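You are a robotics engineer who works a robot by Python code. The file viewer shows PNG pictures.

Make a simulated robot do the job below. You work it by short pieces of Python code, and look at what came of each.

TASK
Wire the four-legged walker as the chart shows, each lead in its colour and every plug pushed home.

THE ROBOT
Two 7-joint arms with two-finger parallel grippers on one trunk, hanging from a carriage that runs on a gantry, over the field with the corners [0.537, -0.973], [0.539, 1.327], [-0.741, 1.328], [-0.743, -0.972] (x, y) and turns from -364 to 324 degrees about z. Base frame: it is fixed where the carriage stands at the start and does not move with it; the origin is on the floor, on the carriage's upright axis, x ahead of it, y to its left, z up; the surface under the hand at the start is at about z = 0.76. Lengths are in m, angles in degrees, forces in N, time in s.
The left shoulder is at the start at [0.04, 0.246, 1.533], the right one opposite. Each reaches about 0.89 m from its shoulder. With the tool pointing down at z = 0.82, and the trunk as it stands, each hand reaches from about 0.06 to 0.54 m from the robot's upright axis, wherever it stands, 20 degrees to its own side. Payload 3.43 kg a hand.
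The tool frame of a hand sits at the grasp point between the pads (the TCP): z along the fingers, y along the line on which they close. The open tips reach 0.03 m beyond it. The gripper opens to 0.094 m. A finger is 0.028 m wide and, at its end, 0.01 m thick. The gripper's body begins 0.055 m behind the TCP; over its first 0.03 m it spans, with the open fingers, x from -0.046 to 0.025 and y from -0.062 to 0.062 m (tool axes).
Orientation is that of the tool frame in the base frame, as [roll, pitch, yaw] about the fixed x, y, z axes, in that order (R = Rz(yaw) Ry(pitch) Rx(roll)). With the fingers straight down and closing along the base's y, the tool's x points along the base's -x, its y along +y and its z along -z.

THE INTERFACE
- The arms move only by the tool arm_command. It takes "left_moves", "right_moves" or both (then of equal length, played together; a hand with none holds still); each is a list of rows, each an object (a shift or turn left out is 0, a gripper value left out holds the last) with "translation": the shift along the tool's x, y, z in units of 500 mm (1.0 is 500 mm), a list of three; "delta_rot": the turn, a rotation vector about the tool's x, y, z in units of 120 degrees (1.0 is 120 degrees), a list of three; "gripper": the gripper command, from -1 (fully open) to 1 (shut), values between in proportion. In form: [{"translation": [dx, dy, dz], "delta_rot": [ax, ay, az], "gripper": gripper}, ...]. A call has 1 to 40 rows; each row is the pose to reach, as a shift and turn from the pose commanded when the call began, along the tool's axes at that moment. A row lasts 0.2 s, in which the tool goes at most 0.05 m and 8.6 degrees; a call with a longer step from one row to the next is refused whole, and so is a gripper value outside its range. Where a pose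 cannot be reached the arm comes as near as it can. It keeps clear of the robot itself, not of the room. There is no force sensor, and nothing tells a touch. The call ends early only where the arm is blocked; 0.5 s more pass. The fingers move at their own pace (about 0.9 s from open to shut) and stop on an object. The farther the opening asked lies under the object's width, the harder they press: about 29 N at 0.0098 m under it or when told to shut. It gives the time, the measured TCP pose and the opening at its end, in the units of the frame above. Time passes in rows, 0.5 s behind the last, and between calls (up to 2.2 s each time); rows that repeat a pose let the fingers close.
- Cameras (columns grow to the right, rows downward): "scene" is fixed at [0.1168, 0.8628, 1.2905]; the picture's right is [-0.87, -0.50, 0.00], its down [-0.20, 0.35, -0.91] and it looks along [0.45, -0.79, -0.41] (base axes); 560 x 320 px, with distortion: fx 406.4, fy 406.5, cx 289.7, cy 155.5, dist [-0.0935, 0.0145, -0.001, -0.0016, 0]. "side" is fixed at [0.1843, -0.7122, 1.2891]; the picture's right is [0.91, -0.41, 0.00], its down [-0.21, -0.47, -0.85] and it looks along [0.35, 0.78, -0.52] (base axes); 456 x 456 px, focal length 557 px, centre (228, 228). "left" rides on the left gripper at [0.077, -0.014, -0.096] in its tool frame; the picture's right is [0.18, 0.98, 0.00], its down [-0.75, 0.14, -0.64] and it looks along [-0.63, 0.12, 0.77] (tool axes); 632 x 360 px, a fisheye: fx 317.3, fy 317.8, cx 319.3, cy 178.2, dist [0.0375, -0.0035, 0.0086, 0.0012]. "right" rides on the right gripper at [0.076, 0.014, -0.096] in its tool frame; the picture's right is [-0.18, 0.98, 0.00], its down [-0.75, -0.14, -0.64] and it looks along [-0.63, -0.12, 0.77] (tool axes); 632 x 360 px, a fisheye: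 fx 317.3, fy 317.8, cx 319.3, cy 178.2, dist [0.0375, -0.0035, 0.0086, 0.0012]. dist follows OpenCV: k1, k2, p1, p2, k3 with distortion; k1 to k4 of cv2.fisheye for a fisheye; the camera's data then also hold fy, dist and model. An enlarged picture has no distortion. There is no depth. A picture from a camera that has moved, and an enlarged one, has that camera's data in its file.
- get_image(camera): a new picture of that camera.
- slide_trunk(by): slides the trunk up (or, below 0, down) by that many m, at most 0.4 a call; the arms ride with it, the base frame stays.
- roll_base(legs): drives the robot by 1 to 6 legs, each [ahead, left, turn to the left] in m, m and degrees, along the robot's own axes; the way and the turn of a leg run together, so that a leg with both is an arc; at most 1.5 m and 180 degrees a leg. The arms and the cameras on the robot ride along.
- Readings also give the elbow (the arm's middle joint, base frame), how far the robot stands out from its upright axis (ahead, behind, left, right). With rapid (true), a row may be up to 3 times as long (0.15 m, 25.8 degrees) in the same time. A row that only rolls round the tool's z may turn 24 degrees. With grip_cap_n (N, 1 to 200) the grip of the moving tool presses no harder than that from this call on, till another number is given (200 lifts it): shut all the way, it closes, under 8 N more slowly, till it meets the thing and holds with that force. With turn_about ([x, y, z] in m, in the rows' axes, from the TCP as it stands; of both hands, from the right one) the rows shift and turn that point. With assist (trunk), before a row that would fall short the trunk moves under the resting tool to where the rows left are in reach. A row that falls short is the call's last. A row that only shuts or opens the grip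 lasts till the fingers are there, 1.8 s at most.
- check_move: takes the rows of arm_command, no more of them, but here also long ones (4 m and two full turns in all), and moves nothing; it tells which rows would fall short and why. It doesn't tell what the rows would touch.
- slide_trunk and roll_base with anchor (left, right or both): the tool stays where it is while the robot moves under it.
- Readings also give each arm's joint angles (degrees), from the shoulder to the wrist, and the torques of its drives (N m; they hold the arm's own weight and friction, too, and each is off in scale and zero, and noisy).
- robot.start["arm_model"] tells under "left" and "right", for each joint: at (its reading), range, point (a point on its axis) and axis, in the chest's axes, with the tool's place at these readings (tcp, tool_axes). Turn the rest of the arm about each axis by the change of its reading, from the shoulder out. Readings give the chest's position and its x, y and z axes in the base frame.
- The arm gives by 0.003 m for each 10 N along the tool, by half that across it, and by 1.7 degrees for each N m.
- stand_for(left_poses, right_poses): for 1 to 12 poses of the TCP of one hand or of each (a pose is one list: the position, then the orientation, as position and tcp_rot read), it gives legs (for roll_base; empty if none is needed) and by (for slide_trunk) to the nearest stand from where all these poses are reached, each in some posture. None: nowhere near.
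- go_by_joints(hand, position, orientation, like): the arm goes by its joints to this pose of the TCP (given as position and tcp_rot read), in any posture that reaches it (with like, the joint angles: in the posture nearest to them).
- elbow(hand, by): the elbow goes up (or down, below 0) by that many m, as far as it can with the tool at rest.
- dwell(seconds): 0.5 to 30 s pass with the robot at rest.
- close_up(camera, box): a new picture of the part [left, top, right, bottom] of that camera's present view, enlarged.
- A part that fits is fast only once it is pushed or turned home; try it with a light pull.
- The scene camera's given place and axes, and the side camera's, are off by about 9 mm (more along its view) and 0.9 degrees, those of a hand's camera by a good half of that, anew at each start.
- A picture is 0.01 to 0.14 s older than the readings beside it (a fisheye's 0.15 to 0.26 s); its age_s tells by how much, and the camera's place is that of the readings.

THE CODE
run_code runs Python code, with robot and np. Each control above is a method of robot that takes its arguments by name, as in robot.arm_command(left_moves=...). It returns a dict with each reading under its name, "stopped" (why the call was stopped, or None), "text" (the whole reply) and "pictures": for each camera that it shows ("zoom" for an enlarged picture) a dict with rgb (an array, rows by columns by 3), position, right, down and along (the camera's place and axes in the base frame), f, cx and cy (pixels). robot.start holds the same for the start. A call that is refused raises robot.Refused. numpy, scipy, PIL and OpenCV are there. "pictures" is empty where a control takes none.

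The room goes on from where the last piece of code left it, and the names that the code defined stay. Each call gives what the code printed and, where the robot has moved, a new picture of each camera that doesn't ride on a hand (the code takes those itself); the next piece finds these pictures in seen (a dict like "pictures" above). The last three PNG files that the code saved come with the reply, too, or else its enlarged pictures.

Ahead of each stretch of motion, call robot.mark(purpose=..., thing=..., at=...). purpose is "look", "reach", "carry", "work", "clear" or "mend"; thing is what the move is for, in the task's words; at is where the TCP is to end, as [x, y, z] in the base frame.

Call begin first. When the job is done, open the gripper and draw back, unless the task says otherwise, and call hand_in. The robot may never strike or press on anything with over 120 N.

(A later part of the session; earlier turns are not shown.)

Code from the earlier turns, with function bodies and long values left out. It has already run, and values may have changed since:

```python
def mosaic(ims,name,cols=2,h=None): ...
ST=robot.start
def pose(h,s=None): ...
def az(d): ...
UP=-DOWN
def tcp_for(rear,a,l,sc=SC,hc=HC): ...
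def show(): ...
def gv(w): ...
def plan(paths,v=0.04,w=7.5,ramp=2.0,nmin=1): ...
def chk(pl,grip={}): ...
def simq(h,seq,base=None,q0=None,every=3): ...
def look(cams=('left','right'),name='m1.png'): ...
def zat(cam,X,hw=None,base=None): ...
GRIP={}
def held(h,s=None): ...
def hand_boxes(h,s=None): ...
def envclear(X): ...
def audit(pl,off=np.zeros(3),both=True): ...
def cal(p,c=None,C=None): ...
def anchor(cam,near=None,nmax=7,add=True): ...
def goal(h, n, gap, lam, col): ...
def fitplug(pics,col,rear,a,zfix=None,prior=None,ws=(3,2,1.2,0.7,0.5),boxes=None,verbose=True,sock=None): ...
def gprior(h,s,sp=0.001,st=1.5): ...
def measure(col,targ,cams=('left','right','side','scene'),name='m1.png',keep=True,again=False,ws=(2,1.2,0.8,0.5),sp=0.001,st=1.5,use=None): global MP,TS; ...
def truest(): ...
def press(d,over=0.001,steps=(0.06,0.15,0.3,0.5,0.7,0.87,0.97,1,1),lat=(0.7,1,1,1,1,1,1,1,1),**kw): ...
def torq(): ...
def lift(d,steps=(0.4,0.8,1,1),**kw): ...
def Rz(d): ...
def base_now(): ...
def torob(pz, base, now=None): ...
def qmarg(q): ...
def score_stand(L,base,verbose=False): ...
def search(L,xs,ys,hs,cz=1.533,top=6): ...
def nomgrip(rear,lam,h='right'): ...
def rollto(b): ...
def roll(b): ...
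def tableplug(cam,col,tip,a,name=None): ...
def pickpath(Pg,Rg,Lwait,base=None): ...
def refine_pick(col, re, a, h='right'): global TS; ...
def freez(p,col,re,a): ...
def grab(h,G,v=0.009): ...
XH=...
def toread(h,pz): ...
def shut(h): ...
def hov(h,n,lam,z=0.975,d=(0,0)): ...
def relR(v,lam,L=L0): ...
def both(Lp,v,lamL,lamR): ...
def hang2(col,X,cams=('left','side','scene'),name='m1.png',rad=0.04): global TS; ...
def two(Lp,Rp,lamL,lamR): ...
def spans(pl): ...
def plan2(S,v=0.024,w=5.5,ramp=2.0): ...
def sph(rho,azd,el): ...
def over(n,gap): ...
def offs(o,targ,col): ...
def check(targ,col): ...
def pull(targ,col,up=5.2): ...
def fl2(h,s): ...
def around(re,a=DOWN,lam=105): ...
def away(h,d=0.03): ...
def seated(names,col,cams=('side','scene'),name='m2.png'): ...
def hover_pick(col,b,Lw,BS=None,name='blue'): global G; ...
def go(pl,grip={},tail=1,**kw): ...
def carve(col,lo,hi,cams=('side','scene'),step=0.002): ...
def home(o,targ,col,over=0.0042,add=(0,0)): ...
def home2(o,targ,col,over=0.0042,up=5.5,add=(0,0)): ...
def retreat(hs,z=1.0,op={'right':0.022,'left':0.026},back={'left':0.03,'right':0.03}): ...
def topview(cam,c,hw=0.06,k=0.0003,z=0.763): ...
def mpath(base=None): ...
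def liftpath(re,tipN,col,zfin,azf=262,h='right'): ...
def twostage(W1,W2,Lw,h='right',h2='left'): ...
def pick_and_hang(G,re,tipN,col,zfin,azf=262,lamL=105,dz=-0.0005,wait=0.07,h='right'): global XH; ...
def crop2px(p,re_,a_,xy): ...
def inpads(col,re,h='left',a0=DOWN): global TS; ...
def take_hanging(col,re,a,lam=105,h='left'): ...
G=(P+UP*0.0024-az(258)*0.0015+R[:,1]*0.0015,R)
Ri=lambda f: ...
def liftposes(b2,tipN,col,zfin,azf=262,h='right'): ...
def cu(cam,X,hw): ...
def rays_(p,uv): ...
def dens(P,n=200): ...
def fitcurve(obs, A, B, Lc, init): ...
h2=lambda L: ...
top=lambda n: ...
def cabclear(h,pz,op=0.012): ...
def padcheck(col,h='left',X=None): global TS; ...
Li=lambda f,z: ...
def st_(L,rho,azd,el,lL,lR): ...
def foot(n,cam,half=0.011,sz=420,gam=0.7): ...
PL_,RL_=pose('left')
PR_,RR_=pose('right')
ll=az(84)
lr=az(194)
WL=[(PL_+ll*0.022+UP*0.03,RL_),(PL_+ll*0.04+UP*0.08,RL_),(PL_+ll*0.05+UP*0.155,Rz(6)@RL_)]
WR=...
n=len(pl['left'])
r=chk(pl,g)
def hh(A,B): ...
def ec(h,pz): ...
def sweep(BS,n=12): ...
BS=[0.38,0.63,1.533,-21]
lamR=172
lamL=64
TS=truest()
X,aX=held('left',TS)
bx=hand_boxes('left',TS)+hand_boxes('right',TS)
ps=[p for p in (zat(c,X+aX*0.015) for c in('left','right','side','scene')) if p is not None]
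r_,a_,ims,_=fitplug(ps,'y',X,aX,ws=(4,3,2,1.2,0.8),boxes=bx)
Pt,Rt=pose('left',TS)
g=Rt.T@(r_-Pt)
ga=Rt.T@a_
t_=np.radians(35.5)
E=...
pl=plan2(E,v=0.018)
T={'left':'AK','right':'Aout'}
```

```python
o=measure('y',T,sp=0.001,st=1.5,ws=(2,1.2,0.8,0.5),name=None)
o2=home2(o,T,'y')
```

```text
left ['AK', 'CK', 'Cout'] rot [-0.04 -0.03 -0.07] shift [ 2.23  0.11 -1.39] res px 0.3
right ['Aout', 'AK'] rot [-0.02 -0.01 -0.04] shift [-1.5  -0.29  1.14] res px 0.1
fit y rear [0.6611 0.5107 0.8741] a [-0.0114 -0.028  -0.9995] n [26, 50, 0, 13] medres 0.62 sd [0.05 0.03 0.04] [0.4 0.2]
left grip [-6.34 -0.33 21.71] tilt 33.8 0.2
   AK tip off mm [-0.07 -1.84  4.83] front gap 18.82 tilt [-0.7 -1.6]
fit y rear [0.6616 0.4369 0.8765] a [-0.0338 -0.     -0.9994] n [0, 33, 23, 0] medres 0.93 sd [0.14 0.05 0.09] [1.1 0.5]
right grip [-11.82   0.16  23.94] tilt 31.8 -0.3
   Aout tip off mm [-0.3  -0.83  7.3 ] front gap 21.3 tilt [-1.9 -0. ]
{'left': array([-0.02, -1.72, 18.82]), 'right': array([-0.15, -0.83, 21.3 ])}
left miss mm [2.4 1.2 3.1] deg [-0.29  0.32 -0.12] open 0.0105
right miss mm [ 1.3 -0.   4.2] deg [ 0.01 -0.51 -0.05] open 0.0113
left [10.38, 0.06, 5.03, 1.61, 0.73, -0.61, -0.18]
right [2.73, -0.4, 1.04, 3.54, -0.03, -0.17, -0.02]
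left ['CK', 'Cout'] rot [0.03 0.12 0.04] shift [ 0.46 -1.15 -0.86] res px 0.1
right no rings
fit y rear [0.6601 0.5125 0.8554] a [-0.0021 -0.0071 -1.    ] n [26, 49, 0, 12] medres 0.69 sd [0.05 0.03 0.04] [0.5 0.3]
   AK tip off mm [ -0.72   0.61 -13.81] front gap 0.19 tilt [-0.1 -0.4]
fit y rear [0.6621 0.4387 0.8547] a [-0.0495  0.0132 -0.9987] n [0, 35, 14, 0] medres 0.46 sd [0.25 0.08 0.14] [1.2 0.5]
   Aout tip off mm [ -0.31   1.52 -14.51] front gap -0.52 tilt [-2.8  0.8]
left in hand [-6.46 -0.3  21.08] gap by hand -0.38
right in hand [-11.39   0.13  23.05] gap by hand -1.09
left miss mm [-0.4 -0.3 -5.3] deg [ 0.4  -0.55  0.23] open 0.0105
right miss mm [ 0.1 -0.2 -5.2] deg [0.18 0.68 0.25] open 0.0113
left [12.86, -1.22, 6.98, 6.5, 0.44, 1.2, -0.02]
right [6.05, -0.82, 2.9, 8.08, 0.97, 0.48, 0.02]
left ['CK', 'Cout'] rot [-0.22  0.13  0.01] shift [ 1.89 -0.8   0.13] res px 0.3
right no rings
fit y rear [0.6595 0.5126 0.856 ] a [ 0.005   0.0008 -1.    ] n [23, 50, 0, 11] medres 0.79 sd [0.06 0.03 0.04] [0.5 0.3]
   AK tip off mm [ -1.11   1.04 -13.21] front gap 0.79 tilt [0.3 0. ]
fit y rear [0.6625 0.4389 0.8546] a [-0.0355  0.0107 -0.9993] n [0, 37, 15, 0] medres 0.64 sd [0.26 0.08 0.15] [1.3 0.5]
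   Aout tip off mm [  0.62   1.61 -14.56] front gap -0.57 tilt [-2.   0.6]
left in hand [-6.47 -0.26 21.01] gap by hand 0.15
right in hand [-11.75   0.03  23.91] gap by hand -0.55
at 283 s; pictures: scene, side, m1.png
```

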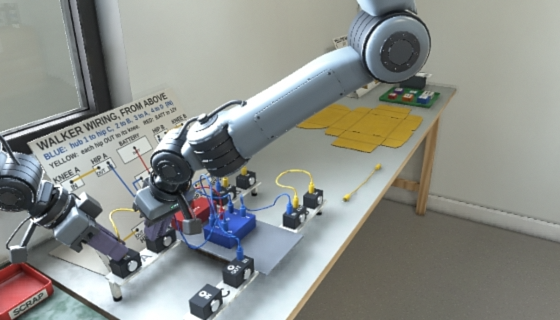

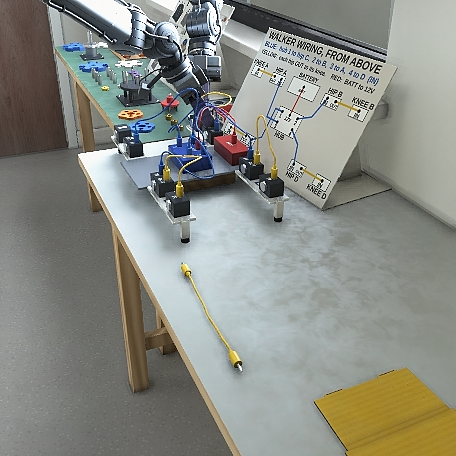

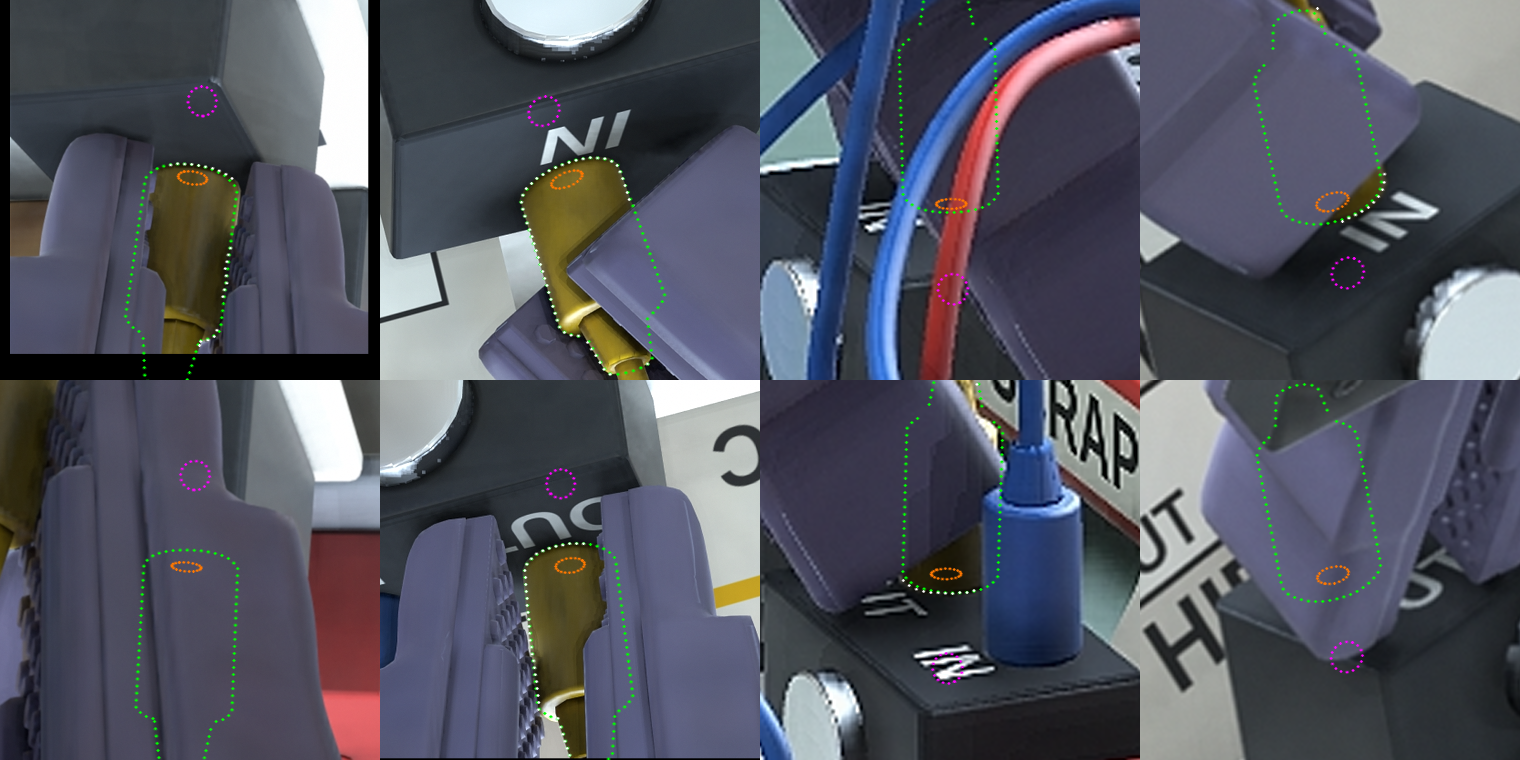

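```python
look(('side','scene','left','right'),None)
b=tableplug('side','y',(0.419,-0.2376),az(267)); bn=tableplug('side','y',(0.435,0.026),az(88))
mosaic([foot('AK','left'),foot('AK','right'),foot('Aout','right'),foot('Aout','side')]+b[2]+bn[2],'m1.png',cols=4)
b2=(b[0],b[1]); tipN=bn[0]+bn[1]*0.034
Pg,Rg=tcp_for(*b2,UP,0.005,-0.0055)
W,XHp=liftposes(b2,tipN,'y',1.06); print(XHp)
L=[('right',(Pg,Rg))]+[('right',w) for w in W]+[('left',nomgrip(XHp,105,'left')),('left',nomgrip(XHp+[0,0,0.015]+az(105)*0.07,105,'left'))]
out=search(L,[0.16,0.20,0.24],[0.16,0.21,0.26],[-4,-12,-21],top=12)
print(cabclear('left',L[-1][1],0.026),cabclear('left',L[-2][1],0.026),ec('left',L[-1][1]),ec('left',L[-2][1]))
print(cabclear('right',(Pg,Rg)),ec('right',(Pg,Rg)))
```

```text
fit y rear [ 0.42   -0.2066  0.7663] a [-0.0555 -0.9985 -0.0001] n [65] medres 0.33 sd [0.04 0.1  0.02] [0.3 0.1]
fit y rear [ 0.4313 -0.0058  0.7663] a [0.0621 0.9981 0.    ] n [60] medres 0.45 sd [0.05 0.13 0.02] [0.4 0.1]
[0.4329 0.0201 0.914 ]
[(19, 0.24, 0.21, -21), (18, 0.2, 0.21, -12), (17, 0.24, 0.26, -12), (17, 0.24, 0.26, -21), (17, 0.24, 0.21, -12), (17, 0.2, 0.26, -12), (17, 0.2, 0.21, -4), (16, 0.16, 0.21, -4), (15, 0.24, 0.16, -12), (15, 0.24, 0.16, -21), (15, 0.2, 0.16, -4), (15, 0.2, 0.16, -12)]
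{} {} {'f': 62, 'b': 118, 'w': 134, 'c': 127} {'f': 89, 'b': 102, 'w': 116, 'c': 107}
{} {'f': 0, 'b': 14, 'w': 30, 'c': 118}
at 283 s; pictures: m1.png
```

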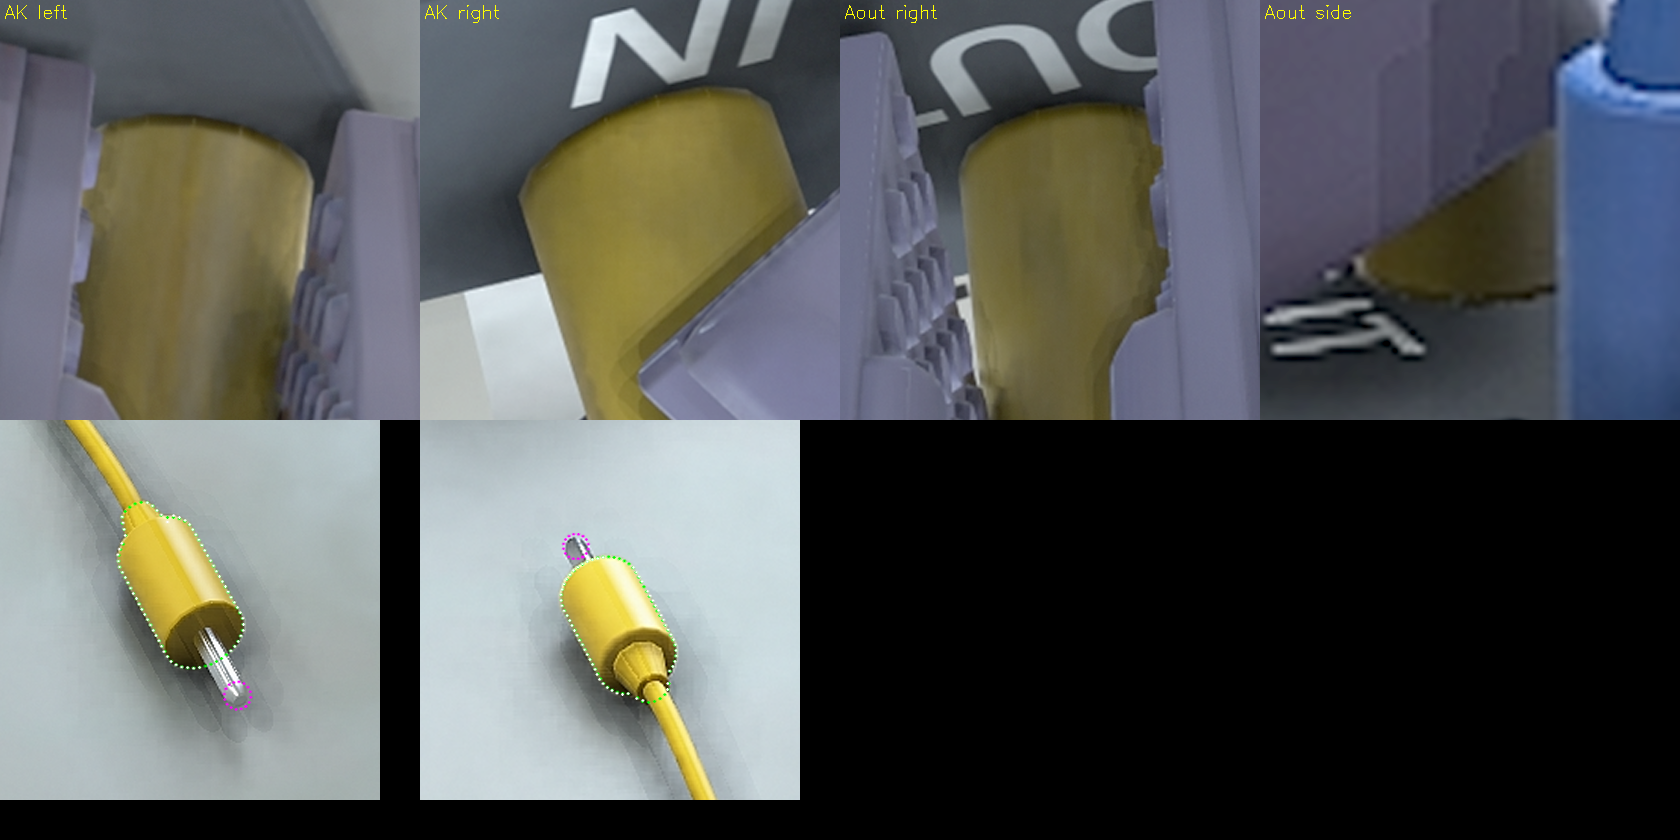

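```python
am=robot.start['arm_model']['right']; print({k:(np.round(v,3).tolist() if not isinstance(v,(dict,str)) and not (isinstance(v,list) and isinstance(v[0],dict)) else v) for k,v in am.items()})
PL_,RL_=pose('left'); PR_,RR_=pose('right')
ll=az(72); lr=az(168)
WL=[(PL_+ll*0.024+UP*0.033,RL_),(PL_+az(88)*0.042+UP*0.085,Rz(6)@RL_),(PL_+[-0.03,0.04,0.155],Rz(26)@RL_)]
WR=[(PR_+lr*0.021+UP*0.035,RR_),(PR_+lr*0.036+UP*0.09,Rz(3)@RR_),(PR_+[-0.06,-0.02,0.155],Rz(36)@RR_)]
pl=plan({'left':WL,'right':WR},v=0.032,ramp=2.5)
for h in pl: pl[h]=[pose(h)]+pl[h]
n=len(pl['left']); g={'right':[gv(0.0165)]*5+[gv(0.022)]*(n-5),'left':[gv(0.019)]*4+[gv(0.026)]*(n-4)}
audit(pl,both=False); r=chk(pl,g); simq('right',pl['right']); print([cabclear('right',p) for p in pl['right']])
if 'every row' in r['text']:
    robot.mark(purpose='clear',thing='yellow lead at leg A',at=WR[-1][0].tolist())
    print(go(pl,g,tail=0)); show()
    look(('side','scene','left','right'),'a.png'); seated(['Aout','AK','Ain','H3','H1'],'yybbb')
```

```text
Traceback (most recent call last):
  File "code146", line 1, in <module>
    am=robot.start['arm_model']['right']; print({k:(np.round(v,3).tolist() if not isinstance(v,(dict,str)) and not (isinstance(v,list) and isinstance(v[0],dict)) else v) for k,v in am.items()})
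                                                    ~~~~~~~~^^^^^
numpy._core._exceptions._UFuncOutputCastingError: Cannot cast ufunc 'multiply' output from dtype('float64') to dtype('bool') with casting rule 'same_kind'
at 283 s; pictures: none, as the robot has not moved
```

```python
PL_,RL_=pose('left'); PR_,RR_=pose('right')
ll=az(72); lr=az(168)
WL=[(PL_+ll*0.024+UP*0.033,RL_),(PL_+az(88)*0.042+UP*0.085,Rz(6)@RL_),(PL_+[-0.03,0.04,0.155],Rz(26)@RL_)]
WR=[(PR_+lr*0.021+UP*0.035,RR_),(PR_+lr*0.036+UP*0.09,Rz(3)@RR_),(PR_+[-0.06,-0.02,0.155],Rz(36)@RR_)]
pl=plan({'left':WL,'right':WR},v=0.032,ramp=2.5)
for h in pl: pl[h]=[pose(h)]+pl[h]
n=len(pl['left']); g={'right':[gv(0.0165)]*5+[gv(0.022)]*(n-5),'left':[gv(0.019)]*4+[gv(0.026)]*(n-4)}
audit(pl,both=False); r=chk(pl,g); simq('right',pl['right']); print([cabclear('right',p) for p in pl['right']])
if 'every row' in r['text']:
    robot.mark(purpose='clear',thing='yellow lead at leg A',at=WR[-1][0].tolist())
    print(go(pl,g,tail=0)); show()
    look(('side','scene','left','right'),'a.png'); seated(['Aout','AK','Ain','H3','H1'],'yybbb')
print(robot.start['arm_model']['right'])
```

```text
env mm {'lf': 0, 'lb': 23, 'lw': 67, 'lc': 105, 'rf': 0, 'rb': 50, 'rw': 76, 'rc': 59} hands 27 span 
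11 rows: every row is in reach
0 [ -5.  23. -59.  87.  20. -43.  33.] 46 0.0
3 [ -4.  31. -66. 101.  26. -51.  34.] 43 0.0
6 [ -2.  44. -67. 120.  14. -55.  35.] 24 0.0
9 [  4.  55. -63. 124. -15. -46.  45.] 20 0.0
10 [  5.  55. -64. 124. -16. -45.  45.] 20 0.0
[{'f-H3': 1, 'b-H3': 15, 'b-r': 24, 'b-H1': 19, 'w-H3': 23, 'w-H1': 22, 'c-H3': 16}, {'f-H3': 2, 'b-H3': 16, 'b-H1': 17, 'w-H1': 23, 'c-H3': 22}, {'f-H3': 2, 'b-H3': 22, 'b-H1': 17}, {'f-H3': 2, 'b-H1': 23}, {'f-H3': 1}, {}, {}, {}, {}, {}, {}]
left miss mm [ 0.7 -0.8  2.5] deg [ 0.3   0.16 -0.22] open 0.0259
right miss mm [-3.2 -1.3  1.1] deg [-0.31 -0.16 -0.3 ] open 0.022
True
left [0.6409 0.5682 1.0257] [180.0, 35.1, 89.9] open 0.0259 q [27.2, 45.5, -85.0, 117.8, -20.0, -37.7, 43.7]
right [0.5785 0.4199 1.0261] [-179.9, 29.6, -152.1] open 0.022 q [-9.4, 49.9, -47.2, 124.3, -20.5, -46.3, 37.5]
t 286.2 base [0.3806, 0.6334, -20.8] chest [0.3813, 0.6329, 1.5329]
{'at': [22.43, 3.48, 8.12, 80.55, 0.41, -103.23, -9.23], 'range': [[-66.0, 170.0], [-23.0, 147.0], [-147.0, 147.0], [2.0, 144.0], [-84.0, 84.0], [-115.0, 115.0], [-172.0, 172.0]], 'point': [[0.04, -0.1732, 0.0], [0.04, -0.2462, 0.0], [0.0787, -0.2524, -0.0938], [0.1976, -0.2712, -0.3005], [0.4769, -0.3145, -0.2661], [0.552, -0.3267, -0.2482], [0.552, -0.3267, -0.3032]], 'axis': [[0.0, -1.0, 0.0], [-0.9243, 0.0, -0.3816], [0.3809, -0.0607, -0.9226], [-0.1534, -0.9882, 0.0017], [0.2261, -0.0367, -0.9734], [-0.1603, -0.9871, 0.0], [0.0002, -0.0001, -1.0]], 'slides': [False, False, False, False, False, False, False], 'tcp': [0.552, -0.3267, -0.4382], 'tool_axes': [[-1.0, -0.0001, -0.0002], [-0.0001, 1.0, -0.0001], [0.0002, -0.0001, -1.0]]}
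at 286 s; pictures: scene, side, a.png, m2.png
```

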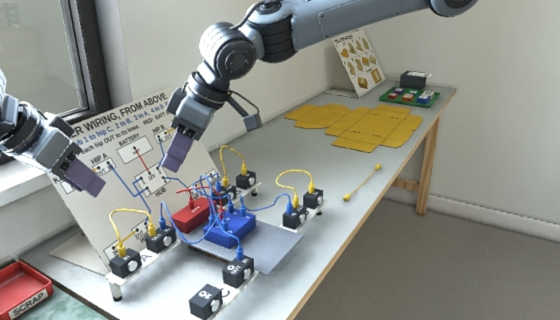

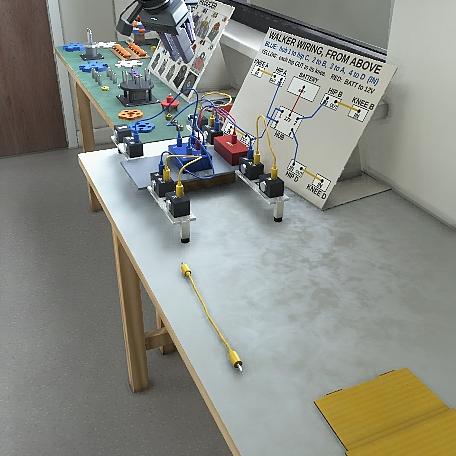

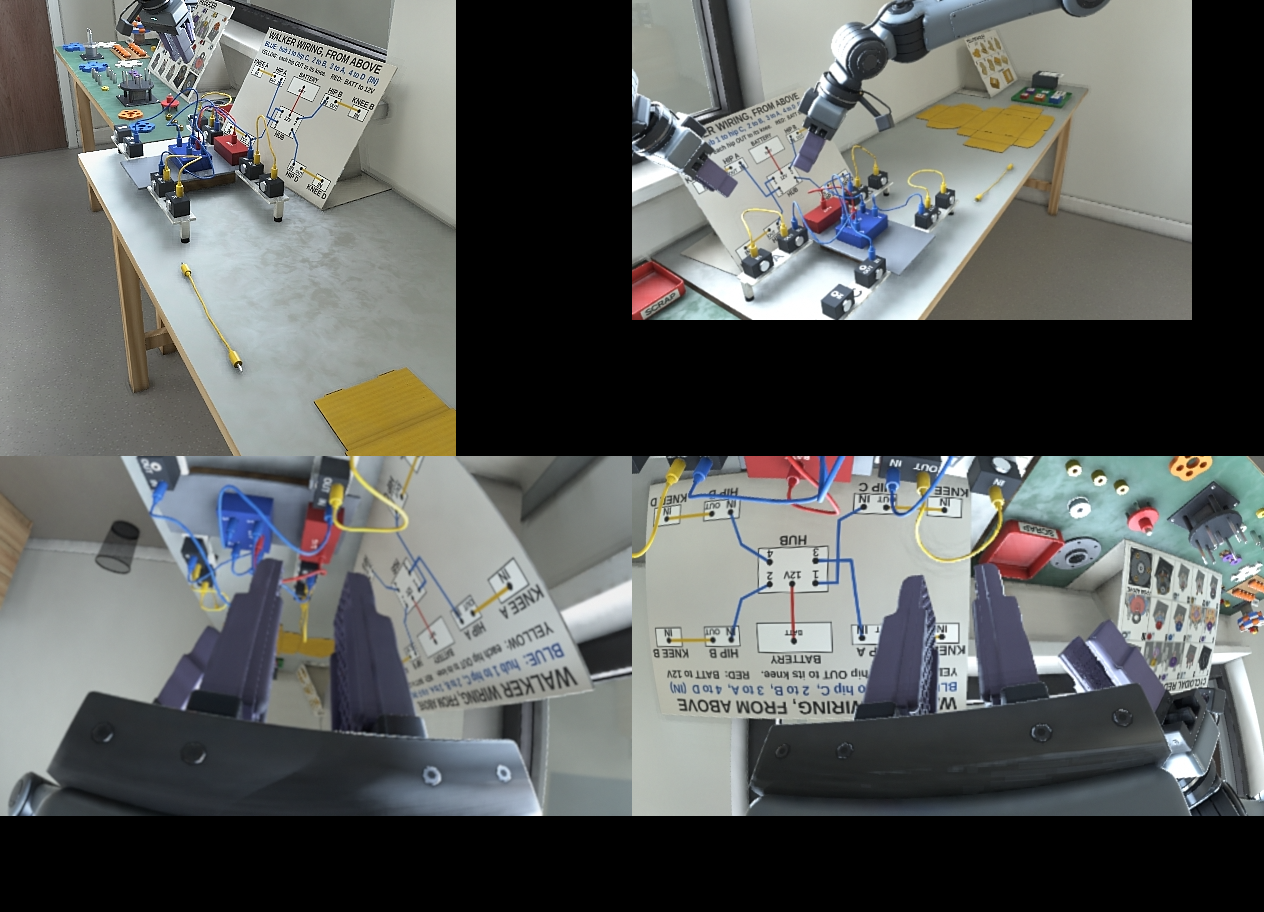

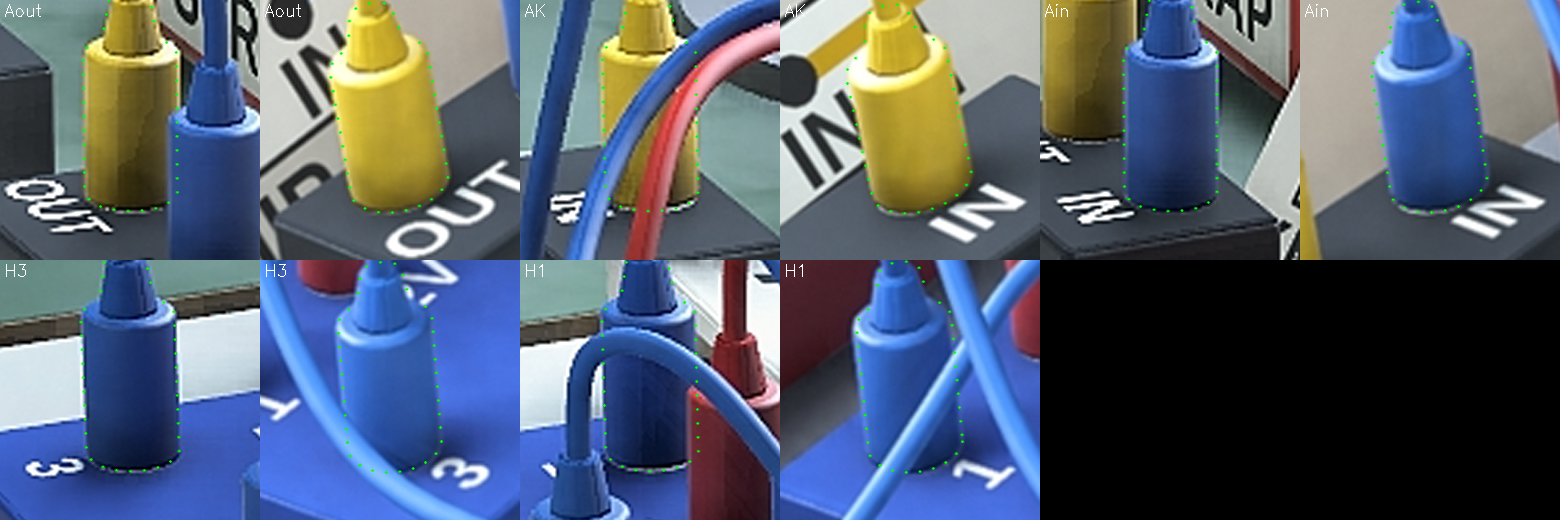

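```python
BS=[0.235,0.21,1.533,-19]; print(score_stand(L,BS,True)); sweep(BS)
Lw=nomgrip(np.array([0.45,0.22,1.01]),108,'left')
bb=hover_pick('y',b2,Lw,BS,'yellow'); show()
```

```text
right [ 21.   8. -95.  30.  -4. -78. -19.] 20
   right [ 22.  20. -91.  53. -12. -86. -14.] 26
   right [  7.  40. -53.  89. -43. -64. -11.] 41
   right [ 10.  47. -53.  93. -53. -22.   0.] 31
   right [  8.  45. -53.  93. -51. -16.   1.] 33
   right [ 17.  59. -53. 122. -62. -16.  27.] 22
   left [  5.  15. -74.  91.   2. -49.  19.] 28
   left [ -1.  26. -75. 103.   7. -49.  15.] 39
19.666301347856372
{'lf': 130, 'lb': 193, 'lw': 206, 'lc': 171, 'rf': 130, 'rb': 198, 'rw': 214, 'rc': 183}
18 rows: every row is in reach
rolled [  0.236   0.211   1.533 -18.712]
env mm {'lf': 127, 'lb': 192, 'lw': 205, 'lc': 175, 'rf': 19, 'rb': 34, 'rw': 50, 'rc': 138} hands 86 span 
right miss mm [2.  2.7 0.8] deg [ 0.3   0.08 -0.29] open 0.022
left miss mm [0.5 1.6 0.2] deg [ 0.22 -0.02  0.15] open 0.0259
fit y rear [ 0.4221 -0.2038  0.7665] a [-0.0536 -0.9986  0.0001] n [52] medres 0.23 sd [0.03 0.05 0.02] [0.2 0.1]
dz 0.18 move [ -1.2   0.6 -21. ]
size says z higher by 1.7
vs side camera [2.1 2.7 0.2]
left [0.4454 0.2374 1.024 ] [179.9, 29.8, 108.1] open 0.0259 q [13.9, 54.4, -90.5, 127.5, 8.1, -49.3, 32.8]
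right [ 0.4228 -0.1901  0.8083] [179.8, -59.7, -93.3] open 0.022 q [25.6, 10.3, -97.1, 35.9, -35.4, -79.9, 10.3]
t 294.2 base [0.2377, 0.2131, -18.6] chest [0.2354, 0.2105, 1.5331]
at 294 s; pictures: scene, side, m1.png
```

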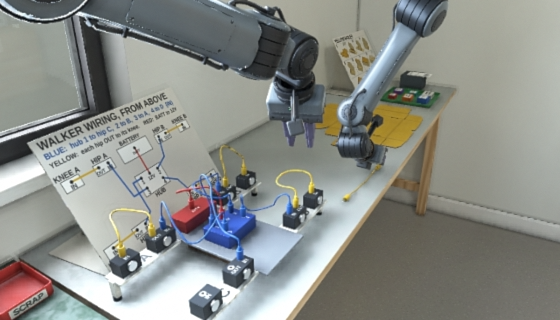

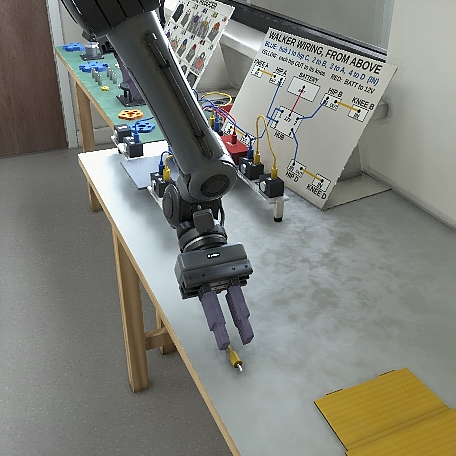

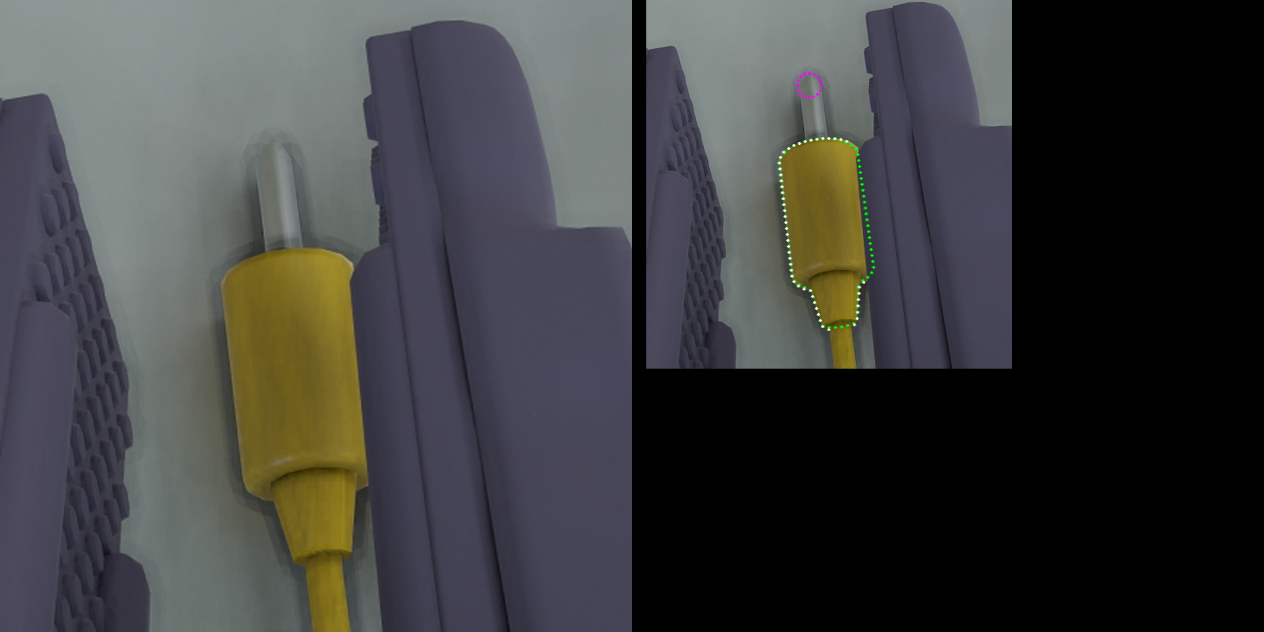

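```python
ok=pick_and_hang(G,bb[0],tipN,'y',1.05,azf=262,lamL=105,dz=-0.0001); print(ok); show()
if ok: re,a,r1,a1=hang2('y',XH-[0,0,0.009])
```

```text
right miss mm [-0.9 -2.9 -0.5] deg [-0.14 -0.32  0.32] open 0.0108
env mm {'lf': 55, 'lb': 109, 'lw': 124, 'lc': 120, 'rf': 5, 'rb': 20, 'rw': 36, 'rc': 124} hands 81 span 
right miss mm [ 1.8  1.2 -0.2] deg [-0.17  0.2   0.2 ] open 0.0108
left miss mm [-1.1 -0.7  0.1] deg [ 0.12 -0.06  0.15] open 0.0259
True
left [0.4095 0.1031 0.9329] [179.9, 29.9, 105.1] open 0.0259 q [14.2, 26.5, -91.9, 100.1, 7.3, -49.0, 31.9]
right [ 0.4271 -0.0334  1.0638] [179.8, 29.8, -97.9] open 0.0108 q [31.8, 62.3, -72.3, 121.6, -52.1, -13.5, 28.9]
t 302.0 base [0.2377, 0.2131, -18.6] chest [0.2354, 0.2104, 1.5331]
left no rings
blob [0.4323 0.0087 0.9064] [8.1 8.1]
fit y rear [0.4303 0.02   0.9046] a [ 0.0059  0.0176 -0.9998] n [44, 47, 0] medres 0.76 sd [0.04 0.09 0.06] [0.4 1. ]
fit y rear [0.4289 0.025  0.907 ] a [ 0.0003  0.0068 -1.    ] n [43] medres 0.2 sd [0.26 0.79 0.4 ] [0.4 1. ]
at 302 s; pictures: scene, side, m1.png
```

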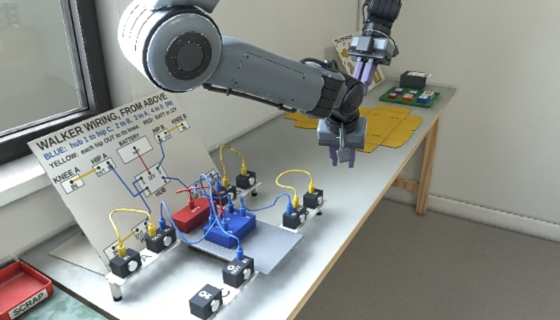

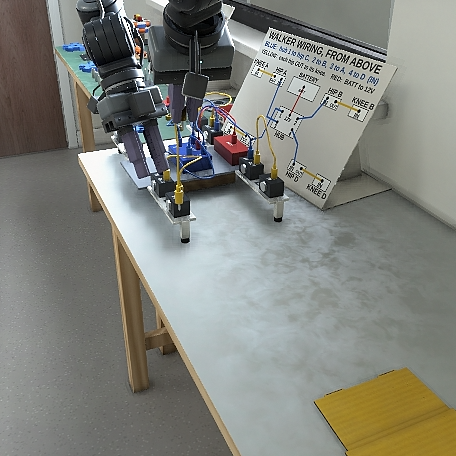

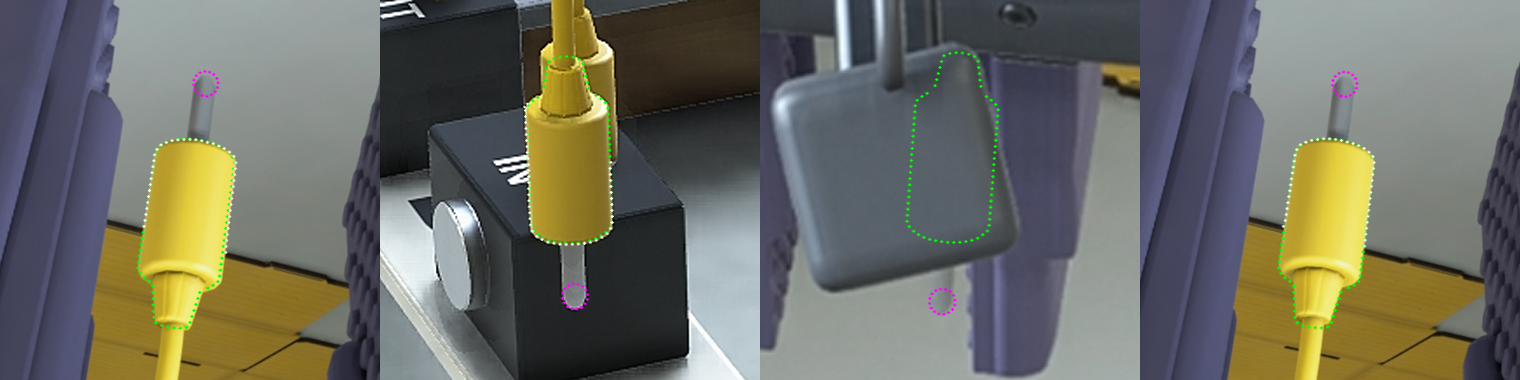

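```python
def gripcheck(h,col,cams=('left','right','side','scene'),name='m1.png'):
    global TS
    look(('left','right','side','scene'),None); TS=truest(); X,aX=held(h,TS); bx=hand_boxes('left',TS)+hand_boxes('right',TS)
    ps=[p for p in (zat(c,X+aX*0.015) for c in cams) if p is not None]
    g0,ga0=GRIP[h]; Pt,Rt=pose(h,TS)
    r_,a_,ims,_=fitplug(ps,col,X,aX,ws=(4,3,2,1.2,0.8),boxes=bx,prior=lambda re,a:np.r_[(Rt.T@(re-Pt))[1]/0.0003,(Rt.T@a)[1]/0.01,(Rt.T@a-ga0)[0]/0.03])
    g=Rt.T@(r_-Pt); ga=Rt.T@a_; print((g*1000).round(1),np.degrees(np.arctan2(ga[0],ga[2])).round(1),np.degrees(ga[1]).round(1),'front',round((np.array([0.0137,0,0.0297])-g)@ga*1000,1),'depth',round((g-[-0.0137,0,0.0297])@np.array([ga[2],0,-ga[0]])*1000,1))
    mosaic(ims,name,cols=4); return g,ga
g,ga=gripcheck('right','y')
g,ga=gripcheck('right','y',('right',),'m2.png')
```

```text
fit y rear [ 0.4291 -0.0139  1.0503] a [ 0.0041 -0.075  -0.9972] n [29, 13, 0] medres 1.53 sd [0.2  0.68 0.4 ] [0.6 1.6]
[-10.2   0.6  21.2] 34.1 -0.8 front 20.5 depth 7.7
fit y rear [ 0.4297 -0.0128  1.0494] a [ 0.0047 -0.028  -0.9996] n [28] medres 0.32 sd [0.31 1.08 0.65] [0.6 1.7]
[-10.8   0.2  22.6] 31.4 -0.5 front 18.8 depth 6.2
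at 302 s; pictures: m1.png, m2.png
```

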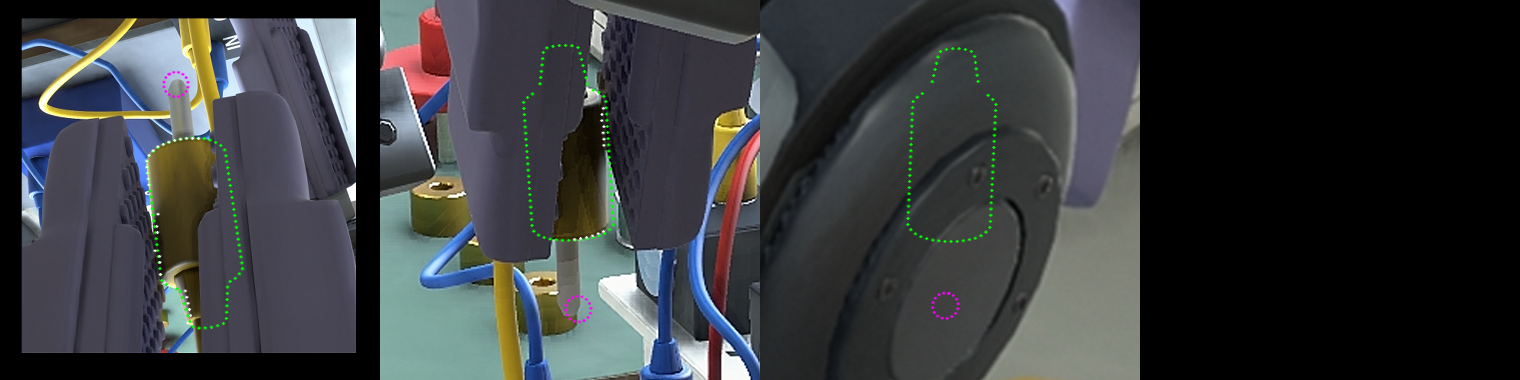

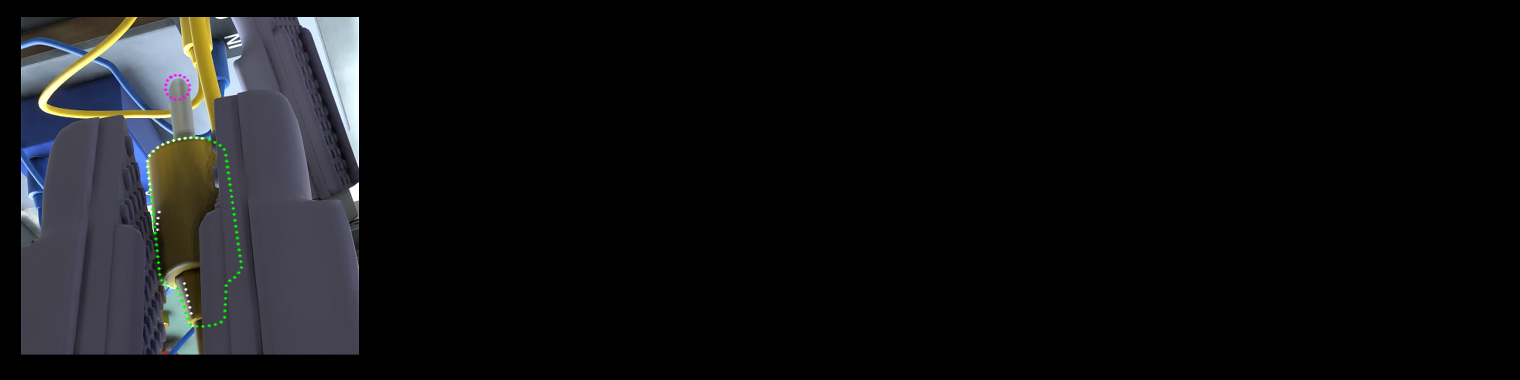

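```python
aa=np.array([0.004,0.025,-1]); aa/=np.linalg.norm(aa); rr=np.array([0.43,0.0215,0.9053])
robot.mark(purpose='reach',thing='yellow lead',at=nomgrip(rr,105,'left')[0].tolist())
Gh=toread('left',tcp_for(rr,aa,az(105),0.0042,-0.009))
pl=plan({'left':[(Gh[0]+az(105)*0.035,Gh[1]),Gh]},v=0.025,ramp=2.5); audit(pl,both=False)
if go(pl):
    Pt,Rt=pose('left'); GRIP['left']=(Rt.T@(rr-Pt),Rt.T@aa)
    g,ga,fc,hc=padcheck('y','left',rr)
    if 0.0155<fc<0.0191 and 0.007<hc<0.013 and abs(g[1])<0.005:
        shut('left'); GRIP['left']=(g*[1,0,1],ga*[1,0,1]/np.linalg.norm(ga*[1,0,1])); show()
```

```text
env mm {'lf': 55, 'lb': 92, 'lw': 110, 'lc': 104, 'rf': 226, 'rb': 309, 'rw': 339, 'rc': 322} hands 49 span 
left miss mm [ 0.2 -1.2  0.4] deg [-0.05  0.11 -0.23] open 0.0259
fit y rear [0.4299 0.0201 0.9048] a [-0.0185  0.0499 -0.9986] n [68] medres 0.39 sd [0.13 0.36 0.23] [0.4 1.3]
[-8.1  0.4 21.6] 31.7 front 18.3 depth 9.0
left miss mm [ 0.   0.  -0.1] deg [0. 0. 0.] open 0.0109
left [0.4264 0.0376 0.9194] [179.3, 28.8, 104.4] open 0.0109 q [15.2, 15.9, -86.8, 88.9, 0.0, -49.5, 33.5]
right [ 0.4272 -0.0335  1.0637] [179.8, 29.8, -97.9] open 0.0108 q [31.8, 62.3, -72.3, 121.5, -52.1, -13.5, 28.8]
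t 304.6 base [0.2377, 0.2131, -18.6] chest [0.2354, 0.2104, 1.5331]
at 305 s; pictures: scene, side, m1.png
```

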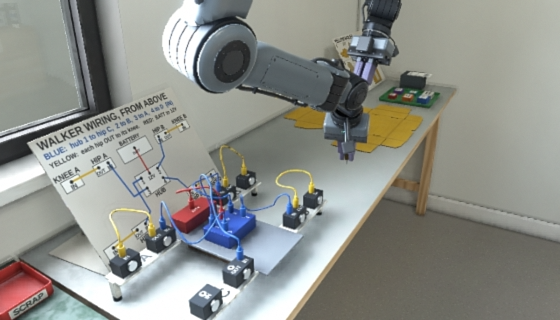

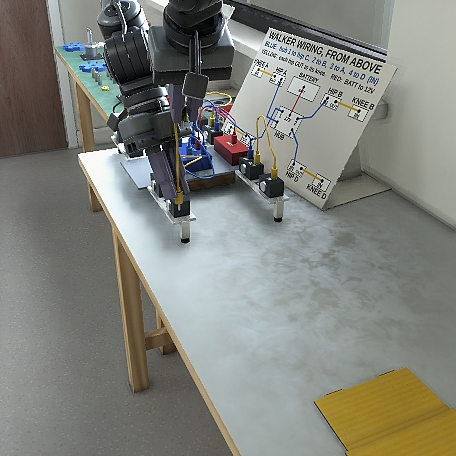

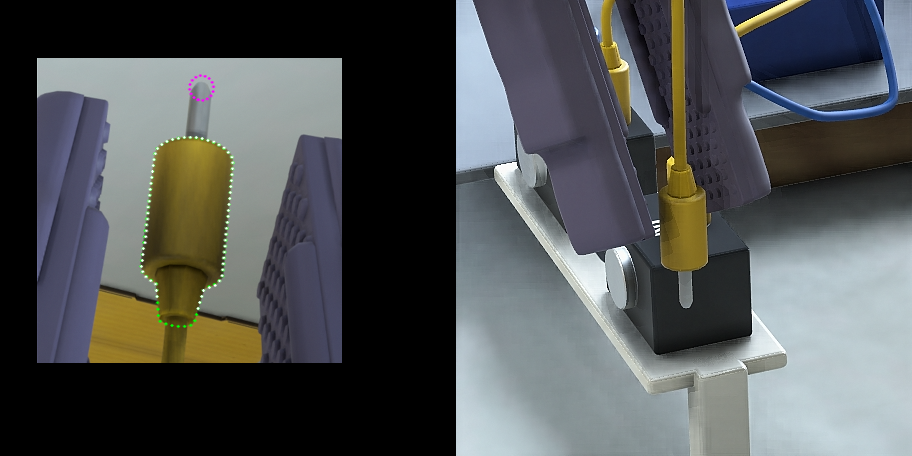

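```python
BS=[0.20,0.62,1.533,-18.7]; lamR=172; lamL=64
F=two(over('CK',0.10)+[-0.012,0.035,0],over('Cout',0.10)+[-0.012,0.01,0],76,184)
Fp=tuple(torob(f,BS) for f in F)
Lf=Fp[0][0]+Fp[0][1]@GRIP['left'][0]; Rf=Fp[1][0]+Fp[1][1]@GRIP['right'][0]; L0=held('left')[0]; print(Lf,Rf,np.degrees(np.arctan2(*(Rf-Lf)[1::-1])))
S=[st_(Li(0.22,0.925),0.142,266,58,103,258),st_(Li(0.52,0.95),0.139,266,32,97,243),st_(Li(0.82,0.966),0.128,268,10,87,215),Fp]
pl=plan2(S); spans(pl); audit(pl); r=chk(pl)
print([cabclear('left',p) for p in pl['left']])
qL=simq('left',pl['left']); qR=simq('right',pl['right'])
E=[F,two(over('CK',0.045)+[-0.002,0.014,0],over('Cout',0.045)+[-0.002,0.004,0],68,175),two(over('CK',0.007),over('Cout',0.007),lamL,lamR)]
simq('left',[e[0] for e in E],BS,qL,1); simq('right',[e[1] for e in E],BS,qR,1)
for e in E: print(cabclear('right',e[1]),cabclear('left',e[0]),ec('left',e[0]),ec('right',e[1]),hh(*e))
if 'every row' in r['text']:
    robot.mark(purpose='carry',thing='yellow lead to hip C OUT and knee C',at=E[-1][1][0].tolist())
    print(go(pl,tail=0)); show(); torq(); sweep(BS)
    look(('side','scene','left','right'),'a.png')
```

```text
[0.494  0.137  0.9694] [0.494  0.038  0.9694] -90.04533550997851
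[[-0.002, -0.04, 0.142], [-0.006, -0.083, 0.113], [-0.008, -0.112, 0.08], [-0.008, -0.127, 0.058], [-0.006, -0.129, 0.037], [-0.004, -0.126, 0.022], [-0.003, -0.121, 0.012], [-0.001, -0.112, 0.005], [-0.0, -0.101, 0.0]]
env mm {'lf': 72, 'lb': 97, 'lw': 112, 'lc': 103, 'rf': 113, 'rb': 164, 'rw': 193, 'rc': 191} hands 50 span (99, 147)
18 rows: every row is in reach
[{}, {}, {}, {}, {}, {}, {}, {}, {}, {}, {}, {}, {}, {}, {}, {}, {}, {}]
0 [ 15.  17. -86.  90.  -0. -49.  33.] 40 0.0
3 [ 14.  27. -81. 101.  -7. -46.  32.] 43 0.0
6 [ 16.  32. -77. 106. -18. -44.  34.] 38 0.0
9 [ 18.  36. -76. 108. -25. -40.  35.] 36 0.0
12 [ 21.  38. -77. 108. -30. -35.  35.] 36 0.0
15 [ 25.  40. -78. 107. -34. -31.  34.] 37 0.0
17 [ 27.  40. -80. 107. -35. -29.  34.] 37 0.0
0 [ 34.  63. -75. 121. -50. -13.  29.] 23 0.0
3 [ 35.  65. -79. 120. -41. -14.  34.] 24 0.0
6 [ 29.  64. -79. 119. -31. -21.  41.] 25 0.0
9 [ 22.  60. -78. 118. -20. -31.  47.] 26 0.0
12 [ 15.  54. -76. 117.  -8. -43.  50.] 27 0.0
15 [  9.  45. -78. 115.  11. -54.  46.] 29 0.0
17 [  8.  42. -79. 114.  20. -58.  43.] 30 0.0
0 [ 27.  40. -80. 107. -35. -29.  34.] 37 0.0
1 [ 30.  32. -83.  91. -35. -21.  25.] 49 0.0
2 [ 30.  26. -85.  80. -35. -15.  19.] 49 0.0
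0 [  8.  41. -79. 114.  20. -57.  42.] 30 0.0
1 [  7.  35. -79. 102.  26. -54.  45.] 42 0.0
2 [  6.  31. -78.  93.  26. -50.  48.] 51 0.0
{} {} {'f': 116, 'b': 194, 'w': 221, 'c': 216} {'f': 91, 'b': 172, 'w': 201, 'c': 199} 50
{} {} {'f': 60, 'b': 136, 'w': 164, 'c': 159} {'f': 37, 'b': 121, 'w': 151, 'c': 154} 33
{'f-H1': 10} {} {'f': 22, 'b': 98, 'w': 125, 'c': 122} {'f': 6, 'b': 87, 'w': 118, 'c': 126} 24
left miss mm [-0.   1.5  0.4] deg [-0.17 -0.05  0.16] open 0.0109
right miss mm [-0.5  0.8  1.1] deg [-0.09  0.09 -0.34] open 0.0108
True
left [0.4984 0.1562 0.9839] [179.9, 31.9, 76.1] open 0.0109 q [27.1, 40.4, -80.8, 107.2, -33.8, -29.2, 34.1]
right [0.4722 0.0373 0.9845] [-179.9, 29.9, -176.3] open 0.0108 q [7.8, 41.3, -78.9, 114.2, 20.8, -57.8, 41.7]
t 308.6 base [0.2377, 0.2131, -18.6] chest [0.2354, 0.2104, 1.533]
left [9.9, 2.46, 5.96, 6.81, 0.68, 0.47, -0.02]
right [6.72, 1.96, 3.11, 8.19, 0.48, 0.4, -0.01]
{'lf': 88, 'lb': 154, 'lw': 169, 'lc': 136, 'rf': 88, 'rb': 163, 'rw': 190, 'rc': 184}
at 309 s; pictures: scene, side, a.png
```

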